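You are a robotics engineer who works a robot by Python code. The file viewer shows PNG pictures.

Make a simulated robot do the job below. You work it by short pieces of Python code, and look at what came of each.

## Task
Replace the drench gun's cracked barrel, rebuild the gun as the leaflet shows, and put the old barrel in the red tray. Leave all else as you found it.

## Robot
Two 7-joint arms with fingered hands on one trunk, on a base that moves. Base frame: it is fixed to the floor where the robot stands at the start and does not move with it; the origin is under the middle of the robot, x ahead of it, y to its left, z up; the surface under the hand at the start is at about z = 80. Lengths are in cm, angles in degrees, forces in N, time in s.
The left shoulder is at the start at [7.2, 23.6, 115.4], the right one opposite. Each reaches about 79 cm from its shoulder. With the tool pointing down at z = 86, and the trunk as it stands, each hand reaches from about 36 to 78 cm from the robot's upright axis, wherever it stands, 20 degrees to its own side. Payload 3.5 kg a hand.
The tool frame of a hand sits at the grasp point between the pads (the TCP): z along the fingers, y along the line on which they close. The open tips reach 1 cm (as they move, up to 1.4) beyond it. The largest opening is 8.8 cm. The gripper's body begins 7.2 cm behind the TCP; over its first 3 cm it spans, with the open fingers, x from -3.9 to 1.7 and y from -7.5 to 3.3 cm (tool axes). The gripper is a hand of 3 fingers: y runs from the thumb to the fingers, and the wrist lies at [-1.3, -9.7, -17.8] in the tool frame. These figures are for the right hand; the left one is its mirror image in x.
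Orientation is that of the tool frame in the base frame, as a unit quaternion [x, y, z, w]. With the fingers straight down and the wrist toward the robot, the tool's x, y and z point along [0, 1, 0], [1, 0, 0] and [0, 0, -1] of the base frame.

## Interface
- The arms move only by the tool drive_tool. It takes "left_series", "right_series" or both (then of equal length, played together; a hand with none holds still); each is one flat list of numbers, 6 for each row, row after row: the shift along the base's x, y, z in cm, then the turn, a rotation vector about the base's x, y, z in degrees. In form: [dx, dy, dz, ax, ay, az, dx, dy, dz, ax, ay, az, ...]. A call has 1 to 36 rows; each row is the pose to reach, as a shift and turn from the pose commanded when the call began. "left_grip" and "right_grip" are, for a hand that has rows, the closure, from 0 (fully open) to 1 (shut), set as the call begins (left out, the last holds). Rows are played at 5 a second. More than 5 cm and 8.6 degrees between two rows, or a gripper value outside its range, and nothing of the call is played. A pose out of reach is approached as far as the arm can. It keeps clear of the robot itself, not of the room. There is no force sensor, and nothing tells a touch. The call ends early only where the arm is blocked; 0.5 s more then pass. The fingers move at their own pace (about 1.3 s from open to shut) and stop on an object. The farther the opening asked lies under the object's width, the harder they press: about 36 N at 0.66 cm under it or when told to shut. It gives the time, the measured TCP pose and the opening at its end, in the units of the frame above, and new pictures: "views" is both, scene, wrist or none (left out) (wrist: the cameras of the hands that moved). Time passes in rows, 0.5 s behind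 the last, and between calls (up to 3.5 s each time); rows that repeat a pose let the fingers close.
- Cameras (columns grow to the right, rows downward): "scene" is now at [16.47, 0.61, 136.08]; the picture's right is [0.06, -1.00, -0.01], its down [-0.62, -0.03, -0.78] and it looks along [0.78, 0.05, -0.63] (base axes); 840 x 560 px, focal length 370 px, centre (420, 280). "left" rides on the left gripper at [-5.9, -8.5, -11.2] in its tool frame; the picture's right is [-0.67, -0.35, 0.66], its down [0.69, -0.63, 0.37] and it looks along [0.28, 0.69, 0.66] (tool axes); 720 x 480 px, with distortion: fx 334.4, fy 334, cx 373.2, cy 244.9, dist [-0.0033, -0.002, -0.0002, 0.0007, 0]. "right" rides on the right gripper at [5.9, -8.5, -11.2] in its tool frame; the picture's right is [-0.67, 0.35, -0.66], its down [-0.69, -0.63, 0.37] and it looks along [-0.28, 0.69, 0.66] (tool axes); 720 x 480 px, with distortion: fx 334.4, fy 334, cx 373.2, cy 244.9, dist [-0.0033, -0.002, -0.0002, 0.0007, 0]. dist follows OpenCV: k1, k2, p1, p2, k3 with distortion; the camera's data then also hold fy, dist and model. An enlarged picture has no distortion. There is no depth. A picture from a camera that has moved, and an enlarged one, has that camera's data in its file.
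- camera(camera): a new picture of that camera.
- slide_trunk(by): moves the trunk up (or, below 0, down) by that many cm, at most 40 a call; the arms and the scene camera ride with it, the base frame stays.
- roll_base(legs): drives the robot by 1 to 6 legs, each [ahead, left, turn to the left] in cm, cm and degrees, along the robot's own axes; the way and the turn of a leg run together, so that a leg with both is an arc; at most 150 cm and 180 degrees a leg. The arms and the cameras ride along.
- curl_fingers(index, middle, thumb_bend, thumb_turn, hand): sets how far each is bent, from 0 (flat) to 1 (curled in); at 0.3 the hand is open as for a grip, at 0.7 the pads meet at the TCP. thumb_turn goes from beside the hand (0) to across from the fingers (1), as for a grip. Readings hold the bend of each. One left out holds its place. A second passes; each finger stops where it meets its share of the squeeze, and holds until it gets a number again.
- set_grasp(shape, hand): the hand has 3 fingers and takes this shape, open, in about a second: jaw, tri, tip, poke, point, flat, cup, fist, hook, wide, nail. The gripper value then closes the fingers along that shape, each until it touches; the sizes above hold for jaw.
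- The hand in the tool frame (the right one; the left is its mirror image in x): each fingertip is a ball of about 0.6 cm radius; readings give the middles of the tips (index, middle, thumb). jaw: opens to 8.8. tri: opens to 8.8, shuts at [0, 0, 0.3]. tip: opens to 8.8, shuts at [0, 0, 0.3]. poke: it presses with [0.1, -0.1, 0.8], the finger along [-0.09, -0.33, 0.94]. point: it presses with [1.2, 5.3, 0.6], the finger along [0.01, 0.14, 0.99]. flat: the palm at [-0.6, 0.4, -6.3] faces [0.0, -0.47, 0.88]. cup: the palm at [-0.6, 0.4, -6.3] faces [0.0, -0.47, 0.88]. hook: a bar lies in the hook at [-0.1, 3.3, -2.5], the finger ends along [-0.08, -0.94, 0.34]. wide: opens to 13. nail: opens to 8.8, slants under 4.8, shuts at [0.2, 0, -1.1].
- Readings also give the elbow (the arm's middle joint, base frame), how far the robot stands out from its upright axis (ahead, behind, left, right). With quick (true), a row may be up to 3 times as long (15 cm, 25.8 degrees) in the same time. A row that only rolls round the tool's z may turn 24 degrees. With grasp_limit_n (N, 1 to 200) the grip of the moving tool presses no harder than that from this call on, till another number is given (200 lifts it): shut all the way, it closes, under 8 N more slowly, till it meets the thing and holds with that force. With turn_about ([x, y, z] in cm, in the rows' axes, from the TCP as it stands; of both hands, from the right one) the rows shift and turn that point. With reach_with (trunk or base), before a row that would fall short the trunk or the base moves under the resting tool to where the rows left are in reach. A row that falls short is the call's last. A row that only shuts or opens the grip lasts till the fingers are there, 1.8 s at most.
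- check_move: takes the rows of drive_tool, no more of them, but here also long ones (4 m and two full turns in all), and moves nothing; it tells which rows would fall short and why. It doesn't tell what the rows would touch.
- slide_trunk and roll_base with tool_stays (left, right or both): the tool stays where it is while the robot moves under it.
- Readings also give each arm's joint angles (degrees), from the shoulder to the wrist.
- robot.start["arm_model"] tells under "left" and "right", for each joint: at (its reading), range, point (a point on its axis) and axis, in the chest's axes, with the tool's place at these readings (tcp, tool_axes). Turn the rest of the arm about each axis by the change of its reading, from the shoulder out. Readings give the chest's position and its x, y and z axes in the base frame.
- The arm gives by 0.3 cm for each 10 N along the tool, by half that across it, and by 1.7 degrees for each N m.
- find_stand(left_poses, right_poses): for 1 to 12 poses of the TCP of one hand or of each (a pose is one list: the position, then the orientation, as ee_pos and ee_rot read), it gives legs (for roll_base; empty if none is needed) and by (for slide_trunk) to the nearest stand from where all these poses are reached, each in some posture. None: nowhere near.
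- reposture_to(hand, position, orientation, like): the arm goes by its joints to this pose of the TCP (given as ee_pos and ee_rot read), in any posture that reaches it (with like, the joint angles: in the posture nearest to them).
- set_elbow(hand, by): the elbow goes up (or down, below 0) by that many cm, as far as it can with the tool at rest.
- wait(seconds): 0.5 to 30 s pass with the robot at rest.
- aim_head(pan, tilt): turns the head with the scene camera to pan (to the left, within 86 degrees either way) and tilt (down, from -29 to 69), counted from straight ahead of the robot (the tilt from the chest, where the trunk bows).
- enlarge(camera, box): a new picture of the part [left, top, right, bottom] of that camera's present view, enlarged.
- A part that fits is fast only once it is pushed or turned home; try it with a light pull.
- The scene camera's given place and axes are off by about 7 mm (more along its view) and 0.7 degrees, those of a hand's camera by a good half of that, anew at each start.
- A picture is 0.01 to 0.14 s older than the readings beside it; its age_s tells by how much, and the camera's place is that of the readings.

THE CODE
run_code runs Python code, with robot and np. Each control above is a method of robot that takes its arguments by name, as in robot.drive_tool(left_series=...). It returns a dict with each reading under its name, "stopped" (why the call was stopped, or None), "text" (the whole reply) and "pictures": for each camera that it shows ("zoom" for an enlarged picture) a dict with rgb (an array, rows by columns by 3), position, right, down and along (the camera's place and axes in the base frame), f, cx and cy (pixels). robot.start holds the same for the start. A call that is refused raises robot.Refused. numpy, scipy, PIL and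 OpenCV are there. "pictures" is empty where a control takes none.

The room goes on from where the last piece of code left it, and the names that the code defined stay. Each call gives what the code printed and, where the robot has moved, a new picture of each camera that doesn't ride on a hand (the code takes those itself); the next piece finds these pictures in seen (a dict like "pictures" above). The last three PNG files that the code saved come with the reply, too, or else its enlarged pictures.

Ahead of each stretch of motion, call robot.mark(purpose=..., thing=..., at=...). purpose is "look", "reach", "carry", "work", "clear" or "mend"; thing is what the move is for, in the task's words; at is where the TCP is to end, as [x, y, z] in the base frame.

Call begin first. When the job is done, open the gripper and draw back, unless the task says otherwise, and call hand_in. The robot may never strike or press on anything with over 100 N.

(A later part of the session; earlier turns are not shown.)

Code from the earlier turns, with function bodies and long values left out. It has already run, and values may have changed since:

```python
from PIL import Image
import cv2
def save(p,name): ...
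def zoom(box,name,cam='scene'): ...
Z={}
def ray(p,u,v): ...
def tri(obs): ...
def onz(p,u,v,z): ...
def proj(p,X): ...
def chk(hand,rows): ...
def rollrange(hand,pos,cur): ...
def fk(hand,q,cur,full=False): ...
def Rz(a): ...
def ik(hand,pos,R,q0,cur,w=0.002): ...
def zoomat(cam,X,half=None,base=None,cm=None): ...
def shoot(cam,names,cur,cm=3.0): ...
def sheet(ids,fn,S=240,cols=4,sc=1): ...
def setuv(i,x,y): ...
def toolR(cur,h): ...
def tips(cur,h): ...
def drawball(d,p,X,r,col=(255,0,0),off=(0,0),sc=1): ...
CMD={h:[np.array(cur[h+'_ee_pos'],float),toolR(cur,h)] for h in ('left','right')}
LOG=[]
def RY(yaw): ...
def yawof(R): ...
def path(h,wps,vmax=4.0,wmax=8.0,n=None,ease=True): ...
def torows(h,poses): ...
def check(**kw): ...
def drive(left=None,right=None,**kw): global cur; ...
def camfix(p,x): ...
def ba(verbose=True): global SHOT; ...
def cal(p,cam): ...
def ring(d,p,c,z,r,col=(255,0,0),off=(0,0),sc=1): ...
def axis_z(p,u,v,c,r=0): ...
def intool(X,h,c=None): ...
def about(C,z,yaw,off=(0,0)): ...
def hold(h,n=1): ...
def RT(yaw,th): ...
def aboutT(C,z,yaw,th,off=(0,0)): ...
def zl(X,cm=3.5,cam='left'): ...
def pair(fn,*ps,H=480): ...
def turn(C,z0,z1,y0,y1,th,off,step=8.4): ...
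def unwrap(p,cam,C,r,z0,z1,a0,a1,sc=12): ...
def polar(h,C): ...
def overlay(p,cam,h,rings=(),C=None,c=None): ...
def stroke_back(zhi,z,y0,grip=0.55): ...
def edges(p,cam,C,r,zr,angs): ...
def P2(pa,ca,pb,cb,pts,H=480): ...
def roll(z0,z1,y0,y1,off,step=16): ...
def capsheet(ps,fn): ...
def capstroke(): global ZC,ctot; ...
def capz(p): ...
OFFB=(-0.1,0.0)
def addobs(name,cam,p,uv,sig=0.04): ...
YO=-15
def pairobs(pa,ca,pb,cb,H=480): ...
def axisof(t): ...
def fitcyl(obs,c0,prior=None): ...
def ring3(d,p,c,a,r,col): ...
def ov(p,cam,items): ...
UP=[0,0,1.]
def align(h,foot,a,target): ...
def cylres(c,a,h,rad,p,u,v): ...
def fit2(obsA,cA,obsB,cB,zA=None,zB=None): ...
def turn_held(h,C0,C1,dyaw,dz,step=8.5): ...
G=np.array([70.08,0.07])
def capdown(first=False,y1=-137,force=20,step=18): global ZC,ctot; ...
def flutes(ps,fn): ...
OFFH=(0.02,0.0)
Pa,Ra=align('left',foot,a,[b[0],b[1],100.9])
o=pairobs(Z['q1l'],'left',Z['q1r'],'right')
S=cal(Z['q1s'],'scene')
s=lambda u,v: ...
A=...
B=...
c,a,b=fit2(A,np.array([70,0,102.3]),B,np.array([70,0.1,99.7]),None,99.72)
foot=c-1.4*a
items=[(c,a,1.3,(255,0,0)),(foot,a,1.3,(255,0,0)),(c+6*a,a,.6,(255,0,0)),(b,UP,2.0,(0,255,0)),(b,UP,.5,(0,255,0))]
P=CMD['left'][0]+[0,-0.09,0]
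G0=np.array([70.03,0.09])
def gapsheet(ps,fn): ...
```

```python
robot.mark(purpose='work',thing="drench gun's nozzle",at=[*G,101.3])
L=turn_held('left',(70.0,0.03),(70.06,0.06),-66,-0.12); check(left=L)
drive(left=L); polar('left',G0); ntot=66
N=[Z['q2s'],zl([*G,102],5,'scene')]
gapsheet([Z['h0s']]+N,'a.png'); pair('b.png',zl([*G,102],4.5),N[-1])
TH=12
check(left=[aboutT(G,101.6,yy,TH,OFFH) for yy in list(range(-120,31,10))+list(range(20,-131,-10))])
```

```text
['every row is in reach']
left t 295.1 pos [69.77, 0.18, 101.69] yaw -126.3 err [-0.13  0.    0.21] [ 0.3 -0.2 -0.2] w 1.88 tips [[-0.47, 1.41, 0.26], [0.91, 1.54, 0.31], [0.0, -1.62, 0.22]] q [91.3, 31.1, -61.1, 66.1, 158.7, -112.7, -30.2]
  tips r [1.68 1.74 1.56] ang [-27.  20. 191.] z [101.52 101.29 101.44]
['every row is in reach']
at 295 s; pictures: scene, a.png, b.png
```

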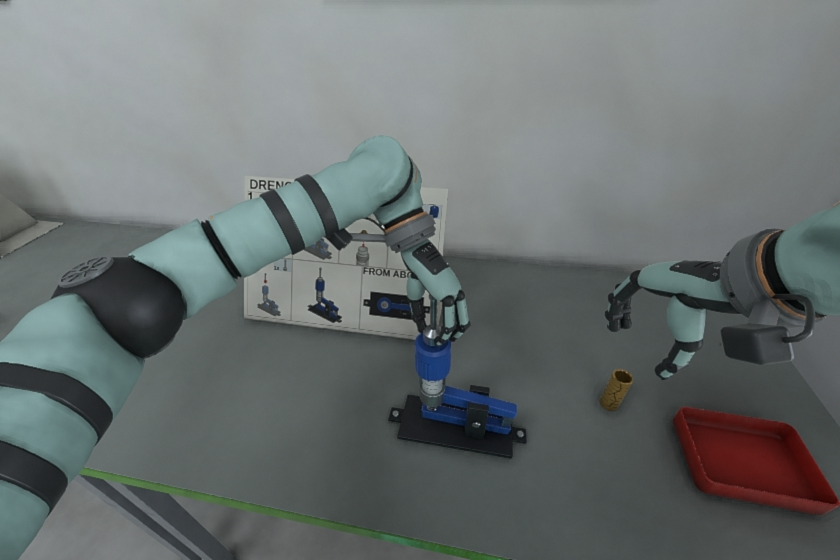

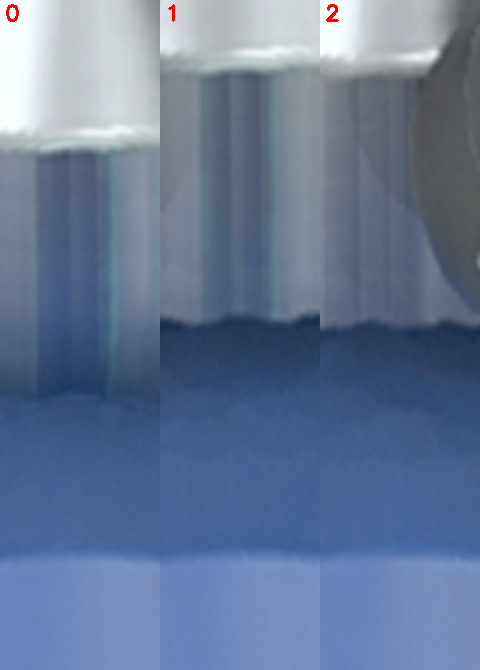

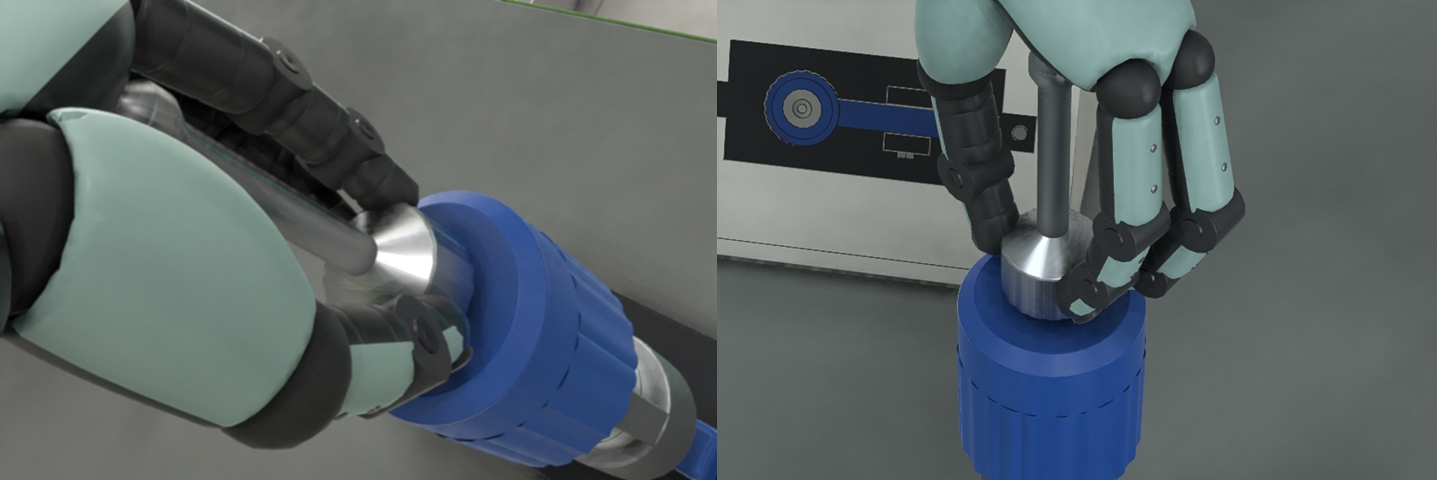

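```python
TH=13; OFFH=(0.02,0.02); G=np.array([70.06,0.07])
def nozgap(p):
    u=unwrap(p,'scene',G0,1.3,98.2,102.0,158,178,sc=8).astype(float); n=u.shape[0]
    lum=cv2.GaussianBlur(u.mean((1,2))[:,None],(1,9),0)[:,0]; g=np.gradient(lum); z=102.0-np.arange(n)*3.8/n
    top=np.where((z>100.9)&(z<101.8))[0]; low=np.where((z>98.6)&(z<99.1))[0]
    return round(z[top[np.argmin(g[top])]]-z[low[np.argmax(g[low])]],3)
home=nozgap(Z['h0s']); print(home,[round(nozgap(p)-home,3) for p in N])
def nozdown(y1=-124,force=14):
    global ntot
    rim=101.12+max(0,0.45-ntot/1080*0.45); z=rim+0.14
    ya=yawof(CMD['left'][1])
    drive(left=hold('left',2)+path('left',[aboutT(G,z+0.1,ya+(27-ya)*0.3,TH,OFFH),aboutT(G,z,27,TH,OFFH)],wmax=8.4,ease=False),left_grip=0.55)
    drive(left=hold('left'),left_grip=1.0,grasp_limit_n=force); polar('left',G0)
    drive(left=turn(G,z,z-0.07*(27-y1)/151,27,y1,TH,OFFH,step=8.5)); polar('left',G0); ntot+=27-y1
    N.append(zl([*G,102],5,'scene')); print('  total',ntot,'gap',round(nozgap(N[-1])-home,3))
for k in range(3):
    nozdown()
    if nozgap(N[-2])-nozgap(N[-1])<0.02: break
gapsheet([Z['h0s']]+N,'a.png'); pair('b.png',zl([*G,102],4.5),N[-1])
```

```text
2.314 [np.float64(0.448), np.float64(0.499)]
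left t 300.8 pos [69.84, 0.02, 101.7] yaw 27.0 err [-0.21 -0.02  0.02] [-0.3  0.3 -0. ] w 3.96 tips [[-0.53, 2.48, 0.32], [1.02, 2.53, 0.26], [0.04, -2.65, 0.17]] q [117.6, 39.9, -95.0, 112.4, 98.3, -95.7, 162.2]
left t 302.3 pos [69.91, 0.02, 101.63] yaw 26.8 err [-0.14 -0.02 -0.05] [-0.3  0.3 -0.2] w 2.0 tips [[-0.51, 1.59, 0.32], [0.92, 1.55, 0.29], [-0.07, -1.53, 0.19]] q [117.5, 39.7, -95.1, 112.3, 98.2, -95.7, 162.1]
  tips r [1.56 1.63 1.67] ang [-22.  30. 184.] z [101.42 101.13 101.47]
left t 306.4 pos [70.05, 0.1, 101.45] yaw -124.0 err [-0.    0.   -0.16] [-0.2  0.3 -0. ] w 1.94 tips [[-0.51, 1.59, 0.32], [0.92, 1.55, 0.29], [0.17, -1.52, 0.13]] q [92.2, 27.7, -60.3, 60.1, 161.7, -119.7, -23.2]
  tips r [1.67 1.75 1.55] ang [-20.  29. 175.] z [101.26 100.97 101.28]
  total 217 gap 0.431
left t 311.9 pos [70.02, 0.07, 101.52] yaw 27.1 err [-0.03  0.03 -0.1 ] [-0.3  0.2  0.1] w 3.99 tips [[-0.51, 2.57, 0.3], [0.87, 2.49, 0.25], [0.09, -2.7, 0.22]] q [111.1, 40.0, -87.6, 112.3, 98.7, -104.4, 163.6]
left t 313.7 pos [70.02, 0.09, 101.5] yaw 27.0 err [-0.03  0.05 -0.12] [-0.3  0.1 -0. ] w 1.92 tips [[-0.43, 1.43, 0.27], [0.99, 1.33, 0.31], [0.01, -1.57, 0.21]] q [111.1, 39.9, -87.6, 112.3, 98.7, -104.4, 163.4]
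  tips r [1.5  1.6  1.58] ang [-19.  34. 181.] z [101.33 100.97 101.3 ]
left t 317.7 pos [70.23, -0.02, 101.48] yaw -124.1 err [ 0.18 -0.12 -0.07] [-0.  -0.  -0.1] w 1.86 tips [[-0.48, 1.51, 0.3], [0.84, 1.31, 0.33], [0.01, -1.57, 0.21]] q [91.7, 27.1, -59.8, 59.6, 160.9, -120.2, -23.3]
  tips r [1.52 1.61 1.6 ] ang [-12.  37. 173.] z [101.3  100.97 101.27]
  total 368 gap 0.38
left t 323.3 pos [70.01, 0.16, 101.64] yaw 27.1 err [-0.04  0.12  0.08] [0.1 0.4 0.1] w 3.88 tips [[-0.51, 2.57, 0.27], [0.9, 2.54, 0.31], [0.02, -2.67, 0.38]] q [112.3, 39.9, -89.0, 111.9, 98.9, -103.1, 162.9]
left t 324.7 pos [69.96, -0.04, 101.56] yaw 26.9 err [-0.09 -0.08  0.  ] [ 0.1  0.4 -0.1] w 1.95 tips [[-0.52, 1.52, 0.3], [1.02, 1.5, 0.34], [-0.06, -1.59, 0.18]] q [112.3, 39.8, -89.0, 111.9, 98.8, -103.0, 162.9]
  tips r [1.54 1.61 1.72] ang [-25.  31. 186.] z [101.37 101.   101.41]
left t 329.3 pos [69.98, 0.0, 101.44] yaw -123.7 err [-0.07 -0.1  -0.05] [ 0.1 -0.2  0.3] w 1.73 tips [[-0.64, 1.41, 0.26], [0.82, 1.42, 0.32], [-0.02, -1.55, 0.21]] q [91.9, 27.7, -60.6, 60.5, 160.8, -118.9, -23.5]
  tips r [1.66 1.69 1.45] ang [-24.  26. 182.] z [101.33 100.94 101.24]
  total 519 gap 0.238
at 329 s; pictures: scene, a.png, b.png
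```

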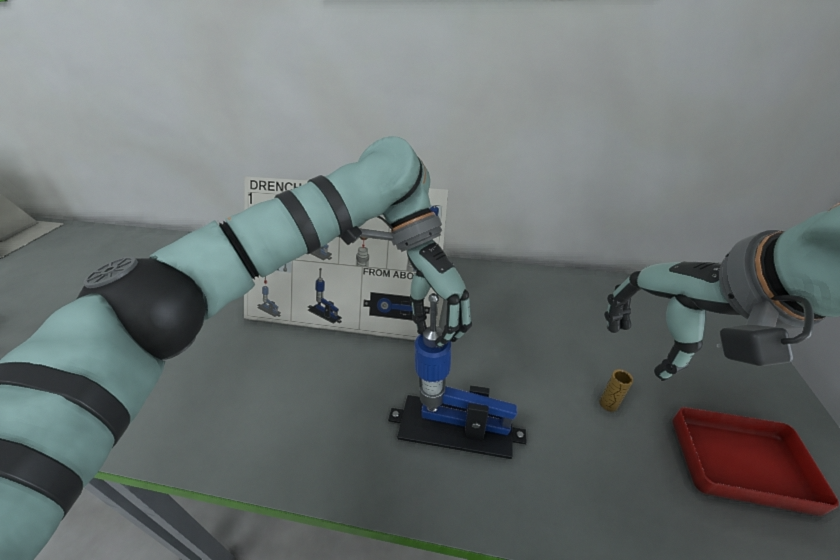

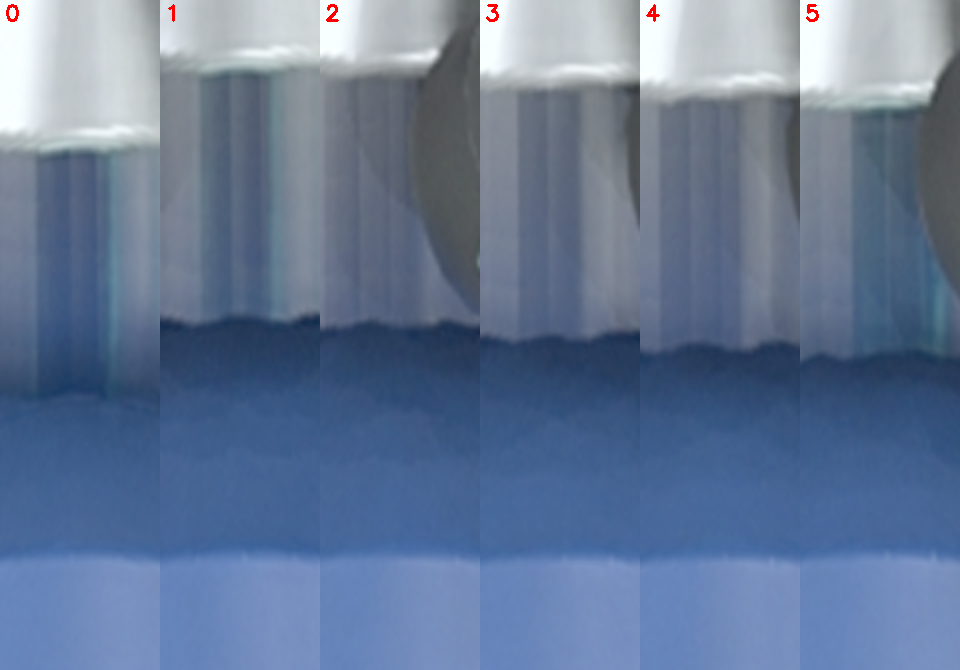

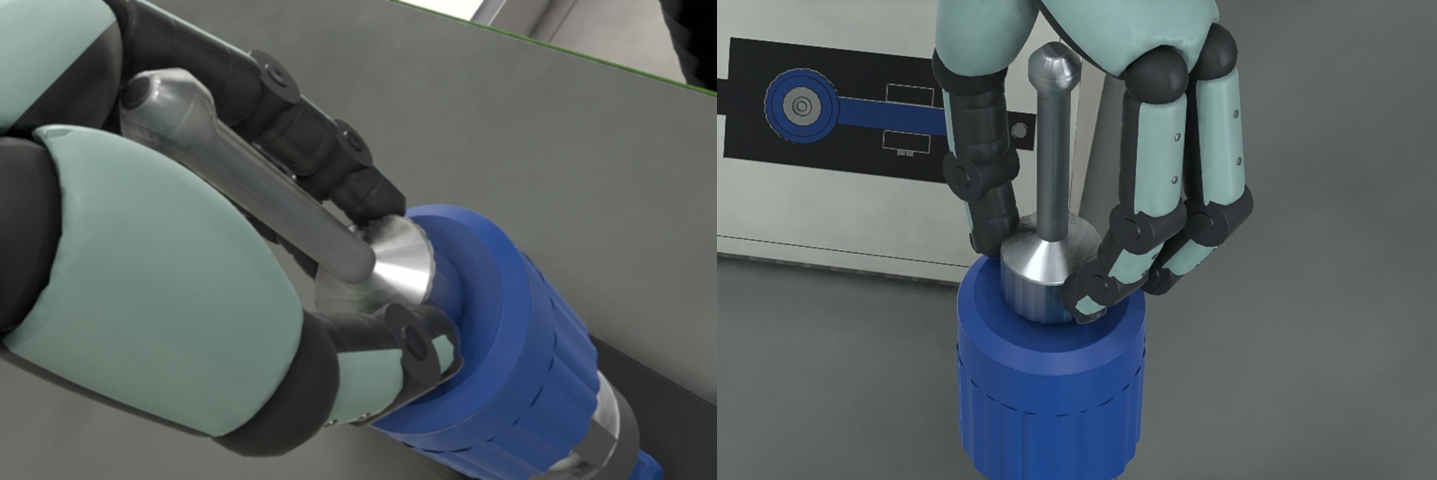

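```python
for k in range(3):
    nozdown()
    if LOG[-1][5][2]>0.6: break
gapsheet([Z['h0s']]+N[-4:],'a.png'); pair('b.png',zl([*G,102],4.5),N[-1])
```

```text
left t 335.4 pos [69.81, -0.01, 101.55] yaw 27.0 err [-0.24 -0.05  0.06] [-0.2  0.1 -0. ] w 3.83 tips [[-0.53, 2.57, 0.32], [1.05, 2.57, 0.29], [0.02, -2.68, 0.28]] q [111.3, 40.0, -87.8, 112.5, 98.7, -104.3, 163.7]
left t 336.7 pos [69.87, 0.12, 101.51] yaw 27.0 err [-0.18  0.08  0.02] [-0.2  0.1 -0. ] w 1.92 tips [[-0.56, 1.54, 0.21], [0.88, 1.49, 0.31], [0.02, -1.62, 0.23]] q [111.3, 40.0, -87.9, 112.6, 98.6, -104.3, 163.8]
  tips r [1.49 1.62 1.75] ang [-19.  33. 178.] z [101.43 101.   101.29]
left t 340.9 pos [70.12, 0.03, 101.42] yaw -124.1 err [ 0.07 -0.07 -0.  ] [-0.3  0.2 -0.1] w 1.59 tips [[-0.35, 1.52, 0.42], [1.02, 1.28, 0.3], [-0.15, -1.51, 0.34]] q [91.8, 27.2, -59.9, 59.7, 161.2, -119.8, -23.5]
  tips r [1.56 1.65 1.51] ang [-12.  39. 184.] z [101.1  100.91 101.11]
  total 670 gap 0.182
left t 346.5 pos [69.87, 0.14, 101.44] yaw 27.0 err [-0.18  0.1   0.01] [-0.2  0.2 -0. ] w 3.84 tips [[-0.44, 2.61, 0.42], [0.93, 2.61, 0.24], [0.02, -2.59, 0.34]] q [112.3, 40.2, -88.9, 112.7, 98.5, -102.9, 163.3]
left t 347.8 pos [69.9, 0.16, 101.27] yaw 26.8 err [-0.15  0.12 -0.16] [-0.1  0.1 -0.2] w 1.85 tips [[-0.44, 1.51, 0.37], [0.92, 1.35, 0.35], [-0.03, -1.69, 0.19]] q [112.2, 40.2, -89.0, 112.7, 98.4, -102.9, 163.3]
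  tips r [1.48 1.57 1.78] ang [-15.  37. 178.] z [101.   100.72 101.1 ]
left t 351.9 pos [70.05, -0.09, 101.34] yaw -124.1 err [-0.   -0.19 -0.02] [-0.3  0.  -0.1] w 1.66 tips [[-0.41, 1.41, 0.41], [0.93, 1.26, 0.18], [0.08, -1.64, 0.2]] q [92.0, 27.6, -60.5, 60.1, 161.3, -119.2, -23.9]
  tips r [1.59 1.71 1.51] ang [-14.  35. 174.] z [101.04 100.96 101.12]
  total 821 gap 0.119
left t 357.4 pos [70.12, -0.08, 101.45] yaw 27.4 err [ 0.07 -0.12  0.08] [-0.5 -0.3  0.4] w 4.04 tips [[-0.47, 2.58, 0.28], [0.88, 2.62, 0.29], [-0.01, -2.7, 0.33]] q [111.2, 39.8, -87.9, 112.4, 98.4, -104.5, 164.2]
left t 358.9 pos [70.1, -0.12, 101.42] yaw 27.3 err [ 0.05 -0.16  0.05] [-0.2 -0.2  0.3] w 1.91 tips [[-0.51, 1.49, 0.3], [0.97, 1.54, 0.3], [0.03, -1.62, 0.23]] q [111.3, 39.7, -87.9, 112.3, 98.3, -104.5, 164.1]
  tips r [1.65 1.64 1.67] ang [-28.  24. 188.] z [101.25 100.91 101.19]
left t 363.1 pos [69.96, 0.09, 101.36] yaw -124.2 err [-0.09 -0.01  0.06] [ 0.1 -0.1 -0.2] w 1.62 tips [[-0.49, 1.37, 0.34], [0.97, 1.54, 0.3], [-0.06, -1.53, 0.25]] q [91.7, 27.4, -60.1, 60.3, 160.9, -119.6, -23.3]
  tips r [1.54 1.78 1.5 ] ang [-23.  27. 187.] z [101.14 100.85 101.13]
  total 972 gap 0.057
at 363 s; pictures: scene, a.png, b.png
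```

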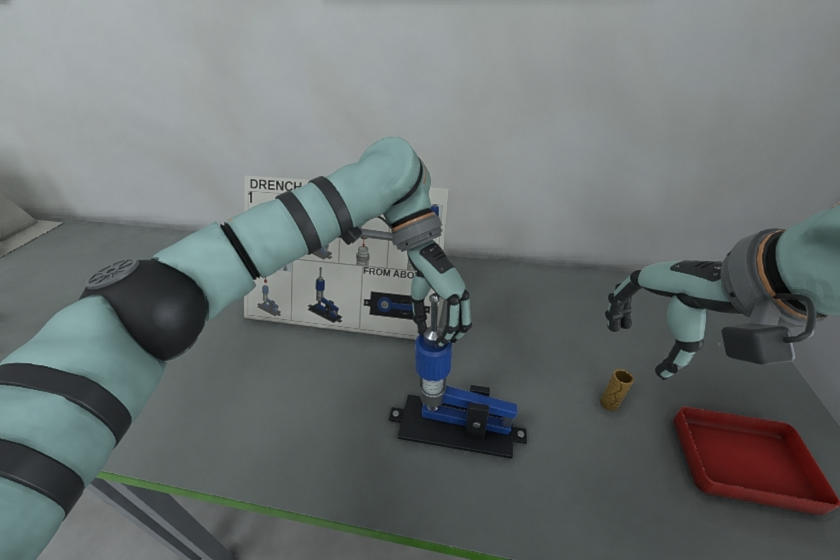

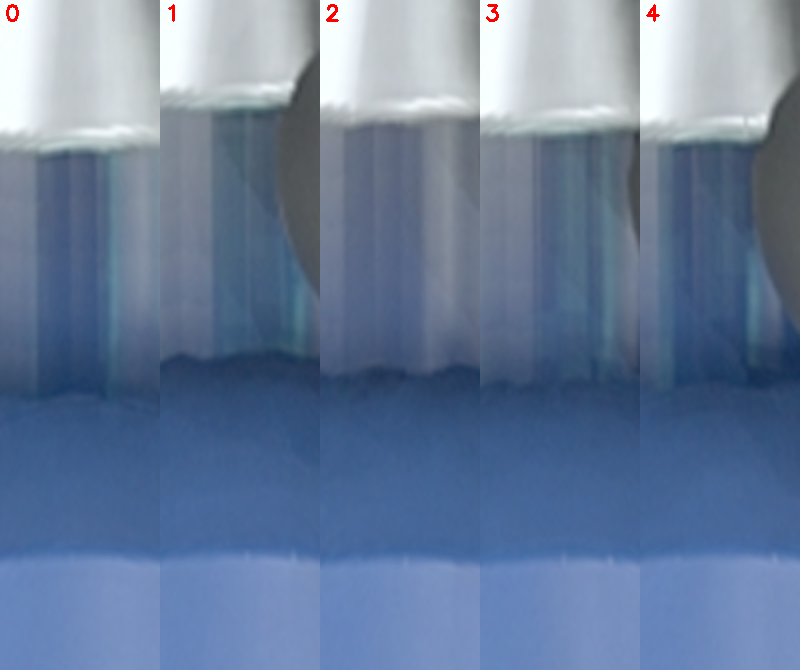

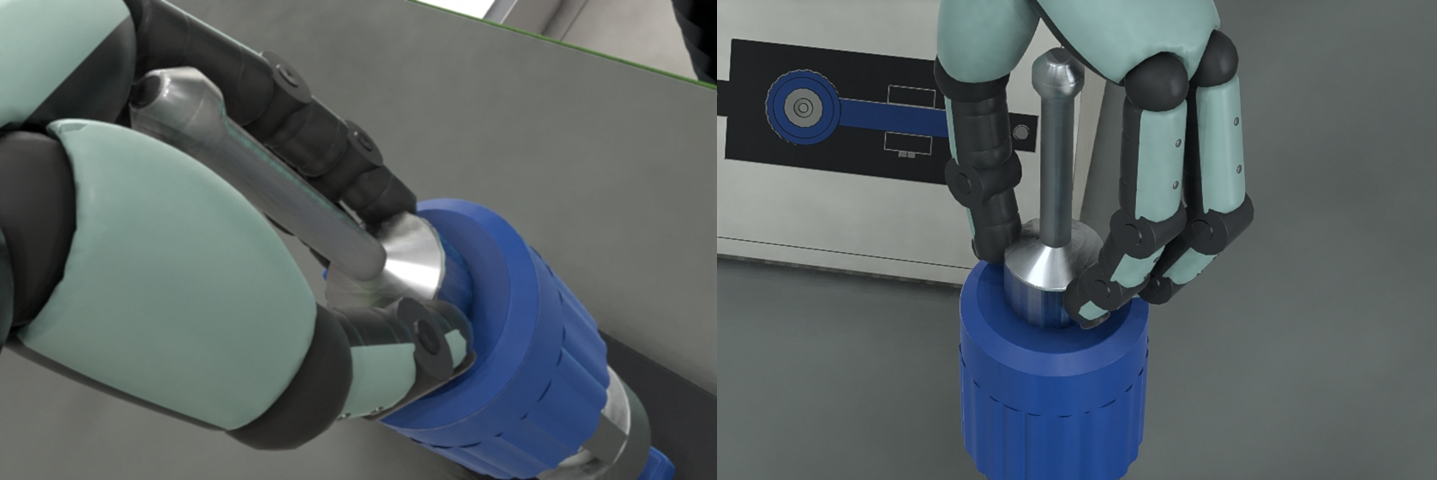

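```python
z=101.25
ya=yawof(CMD['left'][1])
drive(left=hold('left',2)+path('left',[aboutT(G,z+0.15,ya+(27-ya)*0.3,TH,OFFH),aboutT(G,z,27,TH,OFFH)],wmax=8.4,ease=False),left_grip=0.55)
drive(left=hold('left'),left_grip=1.0,grasp_limit_n=24); polar('left',G0)
drive(left=turn(G,z,z-0.05,27,-88,TH,OFFH,step=8.5)); polar('left',G0); ntot+=115
H=[zl([*G,100.5],2.5,'scene')]; print(ntot,nozgap(H[-1])-home)
drive(left=turn(G,z-0.05,z-0.05,-88,-103,TH,OFFH,step=7.5)); polar('left',G0); ntot+=15
H.append(zl([*G,100.5],2.5,'scene')); print(ntot,nozgap(H[-1])-home)
def hubs(ps,fn):
    rows=[np.clip((unwrap(p,'scene',G0,1.3,100.3,101.4,115,245,sc=12)/255.)**0.7*290,0,255).astype('u1') for p in ps]
    Image.fromarray(np.vstack(rows)).save(fn)
hubs(H,'a.png'); pair('b.png',zl([*G,102],4.5),H[-1])
```

```text
left t 368.8 pos [70.02, -0.01, 101.37] yaw 27.2 err [-0.03 -0.05  0.12] [-0.  -0.   0.2] w 3.79 tips [[-0.43, 2.49, 0.4], [0.91, 2.59, 0.41], [-0.06, -2.79, 0.33]] q [111.7, 39.3, -89.0, 112.1, 98.2, -103.6, 164.0]
left t 370.6 pos [70.01, -0.07, 101.26] yaw 27.0 err [-0.04 -0.11  0.01] [ 0.1 -0.1  0. ] w 1.54 tips [[-0.66, 1.38, 0.29], [0.98, 1.42, 0.33], [0.01, -1.51, 0.16]] q [111.6, 39.4, -89.1, 112.2, 98.0, -103.6, 164.0]
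  tips r [1.54 1.53 1.61] ang [-33.  29. 186.] z [101.13 100.72 101.1 ]
left t 373.8 pos [69.88, 0.02, 101.31] yaw -87.8 err [-0.16 -0.07  0.11] [-0.2  0.1  0.2] w 1.42 tips [[-0.22, 1.49, 0.26], [0.9, 1.45, 0.28], [-0.13, -1.39, 0.22]] q [85.8, 41.3, -60.0, 83.8, 137.7, -84.8, -2.4]
  tips r [1.61 1.65 1.37] ang [-15.  24. 194.] z [101.11 100.84 101.12]
1087 0.016999999999999904
left t 374.6 pos [69.91, 0.05, 101.29] yaw -102.8 err [-0.14 -0.04  0.09] [-0.2 -0.   0.2] w 1.42 tips [[-0.19, 1.43, 0.31], [0.9, 1.45, 0.28], [-0.16, -1.4, 0.3]] q [87.3, 35.8, -59.3, 74.2, 147.6, -98.1, -13.4]
  tips r [1.54 1.67 1.37] ang [-14.  25. 194.] z [101.03 100.82 101.03]
1102 0.07899999999999974
at 375 s; pictures: scene, a.png, b.png
```

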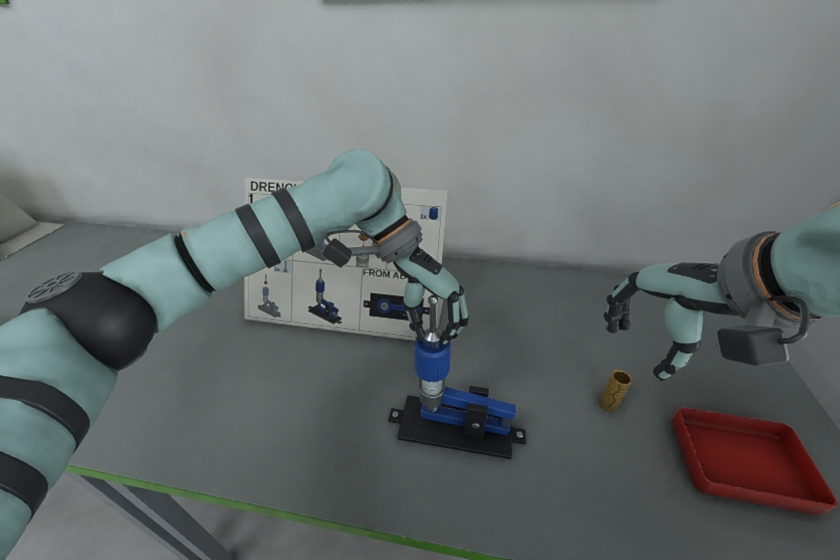

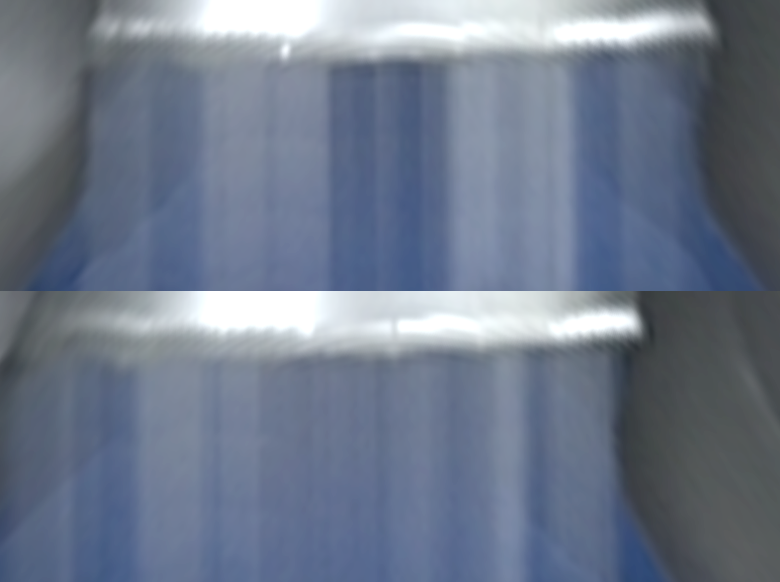

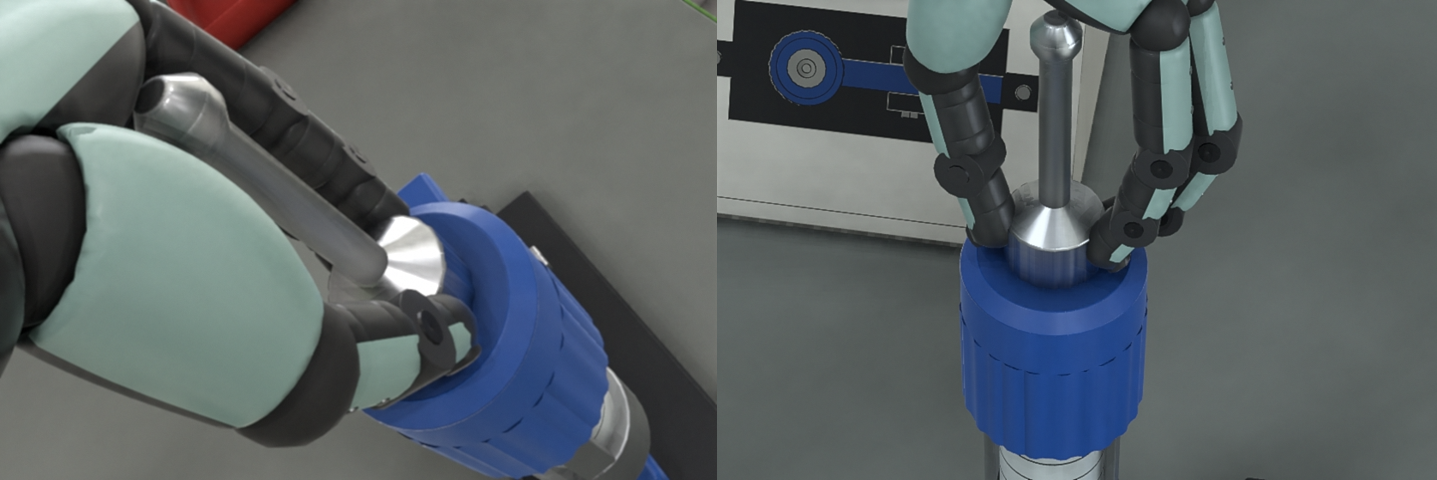

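```python
drive(left=turn(G,z-0.05,z-0.05,-103,-114,TH,OFFH,step=5.5)); polar('left',G0); ntot+=11
H.append(zl([*G,100.5],2.5,'scene'))
drive(left=turn(G,z-0.05,z-0.05,-114,-124,TH,OFFH,step=5.5)); polar('left',G0); ntot+=10
H.append(zl([*G,100.5],2.5,'scene'))
hubs(H[-3:],'a.png'); pair('b.png',zl([*G,102],4.5),H[-1]); gapsheet([Z['h0s']]+H,'c.png')
```

```text
left t 375.4 pos [69.91, 0.18, 101.28] yaw -113.7 err [-0.14  0.08  0.08] [-0.1  0.2  0.3] w 1.42 tips [[-0.19, 1.43, 0.31], [0.9, 1.45, 0.28], [-0.22, -1.47, 0.31]] q [89.3, 31.6, -59.8, 66.9, 154.7, -108.8, -19.3]
  tips r [1.45 1.57 1.56] ang [-16.  25. 196.] z [101.03 100.81 101.02]
left t 376.3 pos [69.98, 0.05, 101.25] yaw -123.4 err [-0.07 -0.05  0.05] [-0.4  0.1  0.6] w 1.42 tips [[-0.62, 1.38, 0.39], [0.95, 1.36, 0.31], [-0.31, -1.38, 0.24]] q [91.2, 27.8, -60.5, 60.5, 160.5, -118.2, -24.2]
  tips r [1.61 1.65 1.37] ang [-26.  30. 196.] z [101.02 100.75 101.08]
at 376 s; pictures: scene, a.png, b.png, c.png
```

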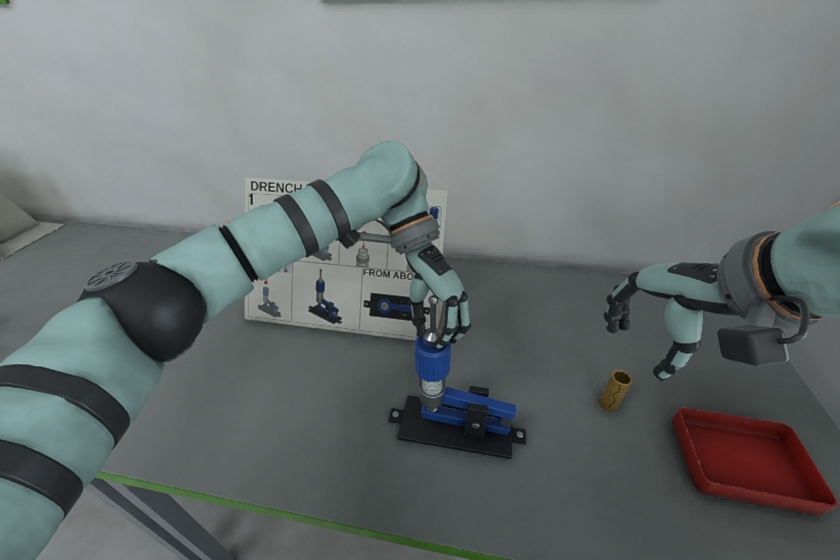

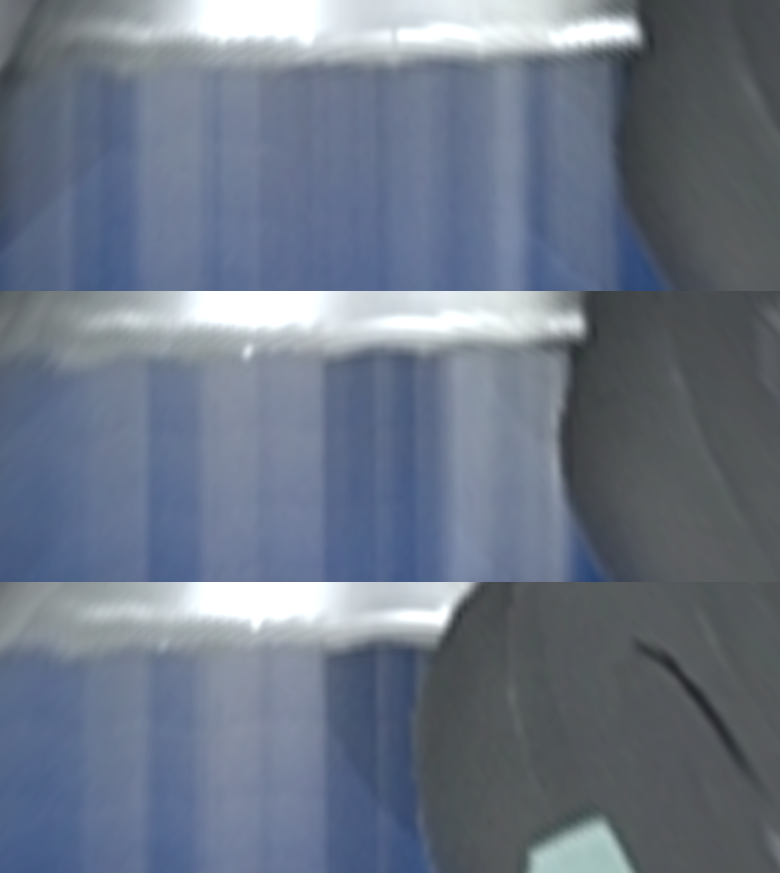

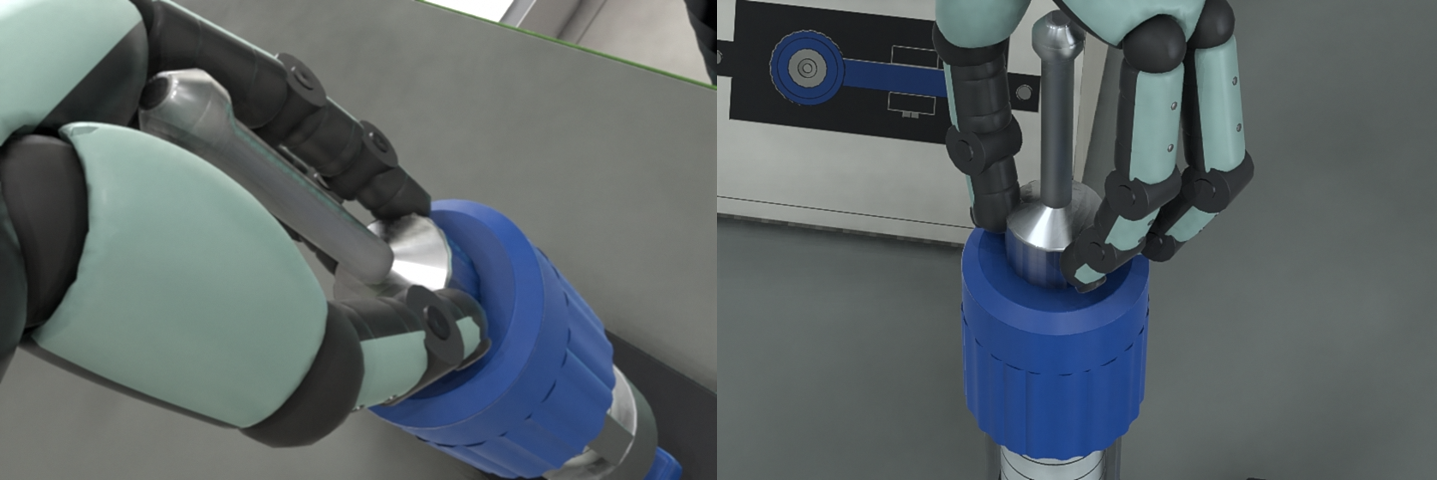

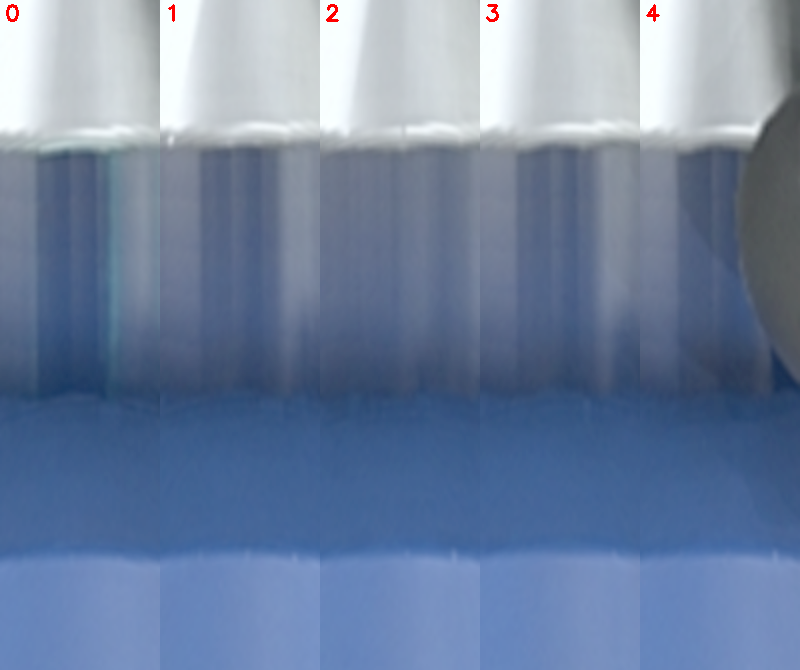

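```python
L=[aboutT(G,z-0.05,-124,TH,OFFH)]*2+[aboutT(G,z-0.05,yy,th,OFFH) for yy,th in ((-127,12.3),(-130,11.6),(-132,11))]
check(left=L)
r=robot.check_move(left_series=torows('left',L))
if 'left hand would fall short' in r: L=L[:-1]; check(left=L)
drive(left=L,left_grip=1.0,grasp_limit_n=33); polar('left',G0)
H.append(zl([*G,100.5],2.5,'scene'))
hubs(H[-3:],'a.png'); pair('b.png',zl([*G,102],4.5),H[-1])
```

```text
['every row is in reach']
left t 377.7 pos [69.75, 0.51, 101.16] yaw -131.3 err [-0.31  0.41 -0.04] [-0.3  0.2  0.7] w 1.36 tips [[-0.63, 1.13, 0.3], [1.16, 1.46, 0.27], [-0.3, -1.31, 0.18]] q [91.9, 26.0, -60.4, 58.5, 162.9, -123.9, -28.3]
  tips r [1.53 1.46 1.66] ang [-49.  24. 210.] z [100.99 100.68 101.03]
at 378 s; pictures: scene, a.png, b.png
```

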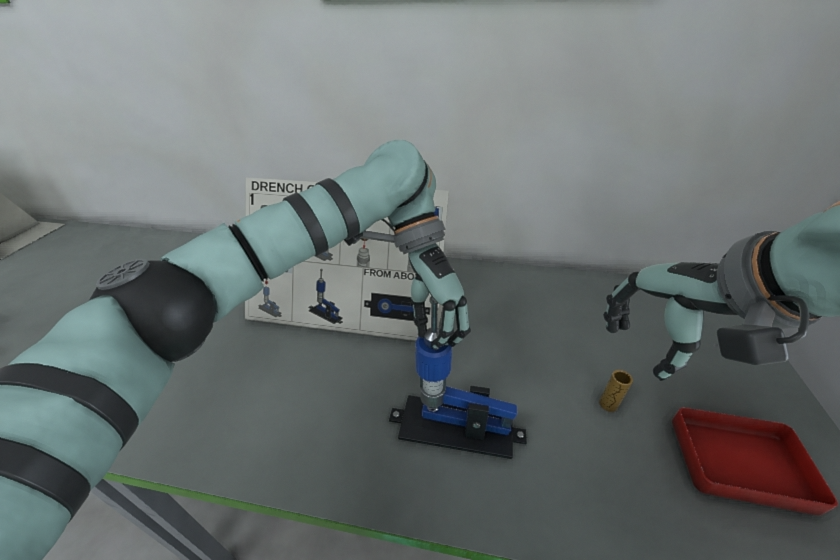

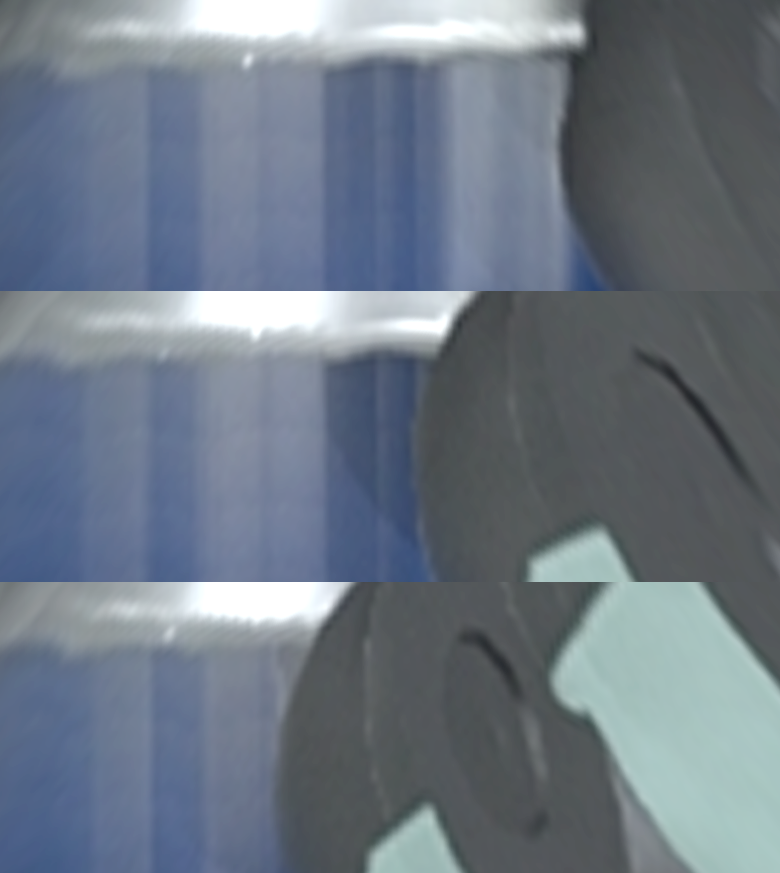

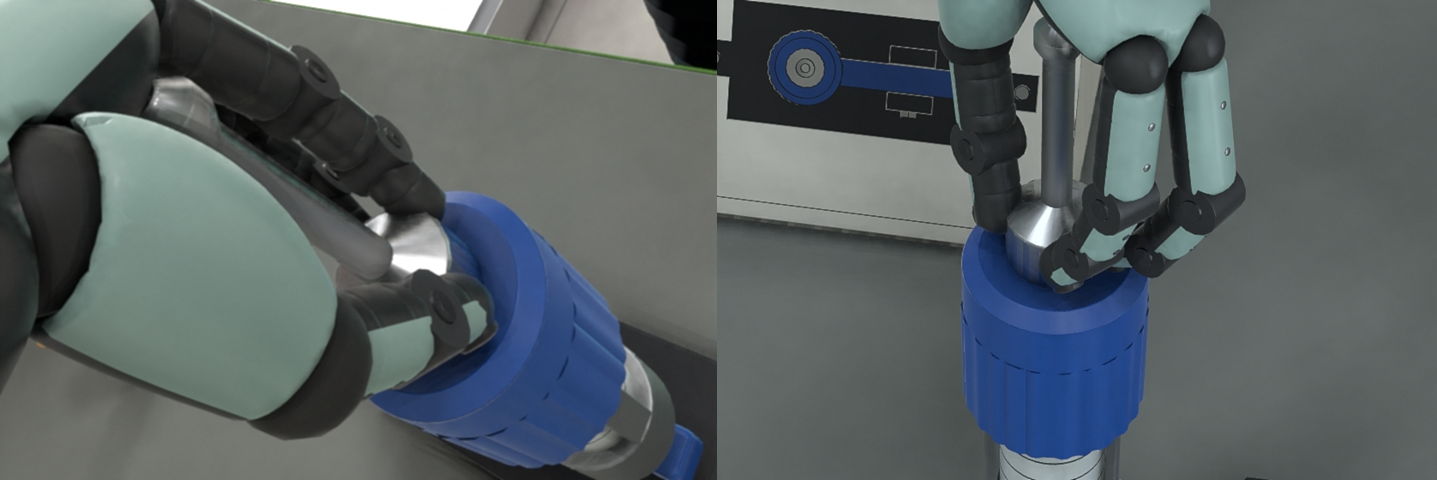

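```python
robot.mark(purpose='clear',thing="drench gun's nozzle",at=[66,22,110])
Pl=CMD['left'][0].copy()
drive(left=[aboutT(G,101.3,-130,12,OFFH)]*3+path('left',[aboutT(G,110.5,-118,10,OFFH)],vmax=3.5),left_grip=0.4)
OB=np.array([74.55,-30.3])
robot.mark(purpose='reach',thing="cracked barrel",at=[*OB,87])
Pt,Rt=about(OB,91.5,YO,OFFB); Pt=Pt+[0.3,-0.2,0]
Lp=path('left',[([68,10,112],RT(-85,5)),([65,24,110],RY(-45))],n=11)
Rp=path('right',[([70,-27,100],RY(0)),(Pt,Rt)],n=11)
print(robot.check_move(left_series=torows('left',Lp),right_series=torows('right',Rp))['text'])
drive(left=Lp,right=Rp,right_grip=0.42)
Z['o3r']=zl([*OB,86],4.5,'right'); Z['o3s']=zl([*OB,85],6,'scene'); pair('a.png',Z['o3r'],Z['o3s'])
Z['tray']=zoom([660,390,840,530],'b.png')
Z['fin']=zoom([370,285,500,425],'x.png'); pair('c.png',Z['g2'],Z['fin'],H=560)
```

```text
left t 379.6 pos [69.83, 0.03, 110.63] yaw -117.9 err [-0.22 -0.07  0.13] [ 0.5 -0.1  0.1] w 5.18 tips [[-0.5, 3.13, 0.32], [0.92, 3.3, 0.26], [0.01, -3.4, 0.21]] q [97.6, 30.6, -52.5, 62.5, 163.6, -123.5, -10.1]
every row is in reach
left fingertips at the last pose, as now bent (base frame): [[66.8, 21.4, 109.7], [67.9, 22.3, 109.7], [62.5, 26.4, 109.8]]
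right fingertips at the last pose, as now bent (base frame): [[77.7, -30.6, 91.3], [77.3, -32.0, 91.3], [71.6, -29.5, 91.3]]
left t 382.9 pos [64.63, 23.89, 110.09] yaw -45.2 err [-0.37 -0.11  0.09] [-0.   0.  -0.2] w 5.18 tips [[-0.5, 3.13, 0.32], [0.92, 3.3, 0.26], [0.01, -3.4, 0.21]] q [68.5, 94.0, -37.2, 122.2, 127.5, -75.9, 27.0]
right t 382.9 pos [74.58, -30.45, 91.44] yaw -14.9 err [-0.3  -0.05 -0.06] [0.  0.  0.1] w 5.05 tips [[0.53, 3.17, 0.36], [-0.92, 3.09, 0.33], [0.08, -3.21, 0.26]] q [72.5, 78.2, -73.0, 113.3, -151.5, 76.3, -122.5]
at 383 s; pictures: scene, b.png, x.png, c.png
```

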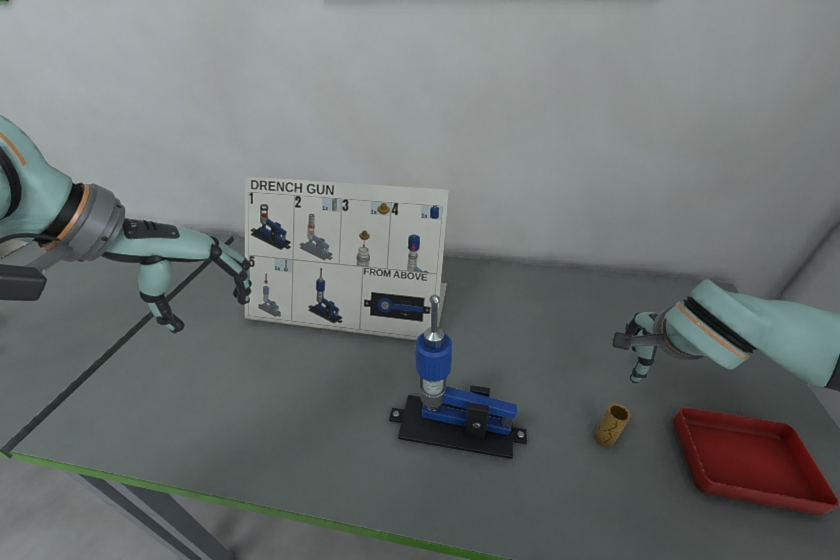

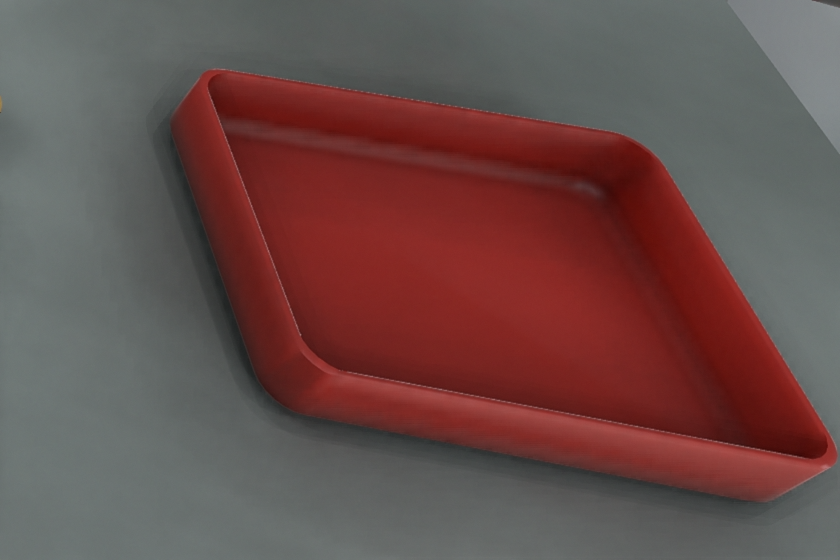

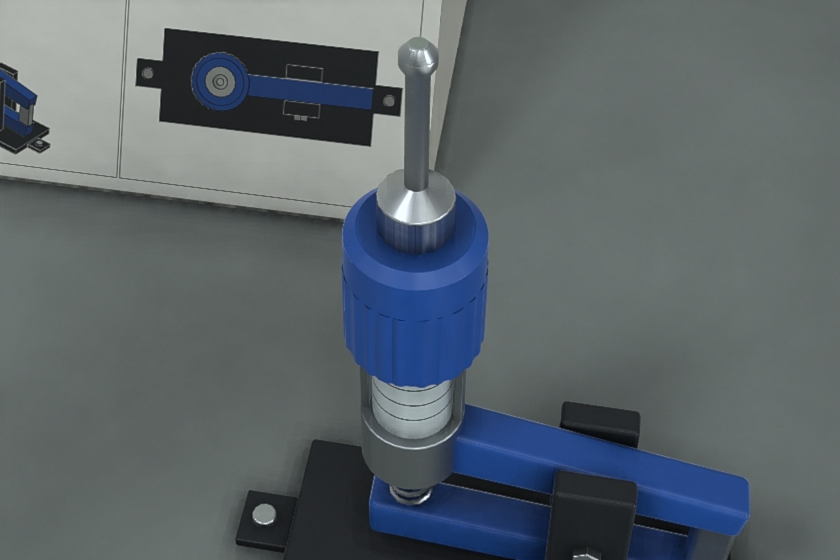

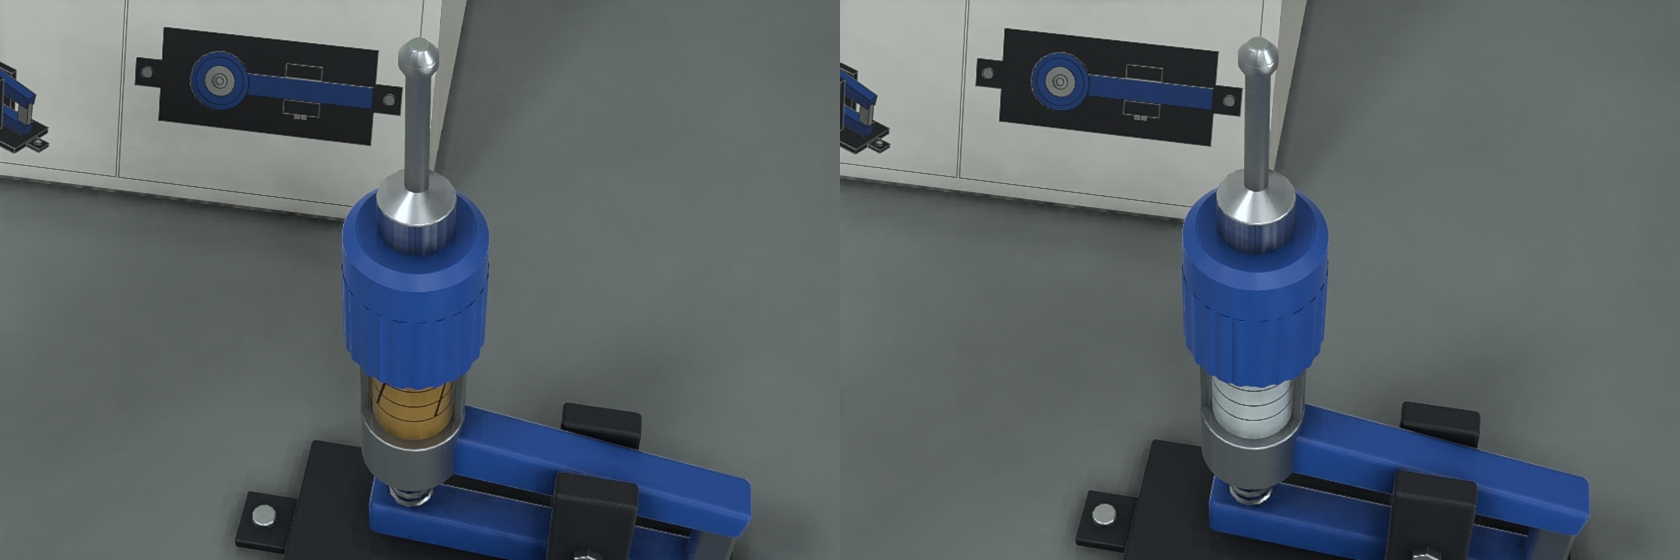

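```python
pair('a.png',Z['o3r'],Z['o3s'])
Z['o4s']=zoom([570,330,690,460],'b.png')
save(robot.camera(camera='right')['pictures']['right'],'c.png')
for P,Q in Rp: print(P.round(1),round(yawof(Q)))
```

```text
[ 62.8 -20.7 108.3] 16
[ 64.3 -22.1 106.9] 13
[ 65.7 -23.4 105.4] 10
[ 67.1 -24.6 103.8] 7
[ 68.4 -25.7 102.1] 4
[ 69.7 -26.8 100.4] 1
[ 70.9 -27.7  98.6] -3
[ 72.1 -28.6  96.7] -6
[ 73.3 -29.4  94.7] -10
[ 74.4 -30.1  92.6] -13
[ 74.9 -30.4  91.5] -15
at 383 s; pictures: a.png, b.png, c.png
```

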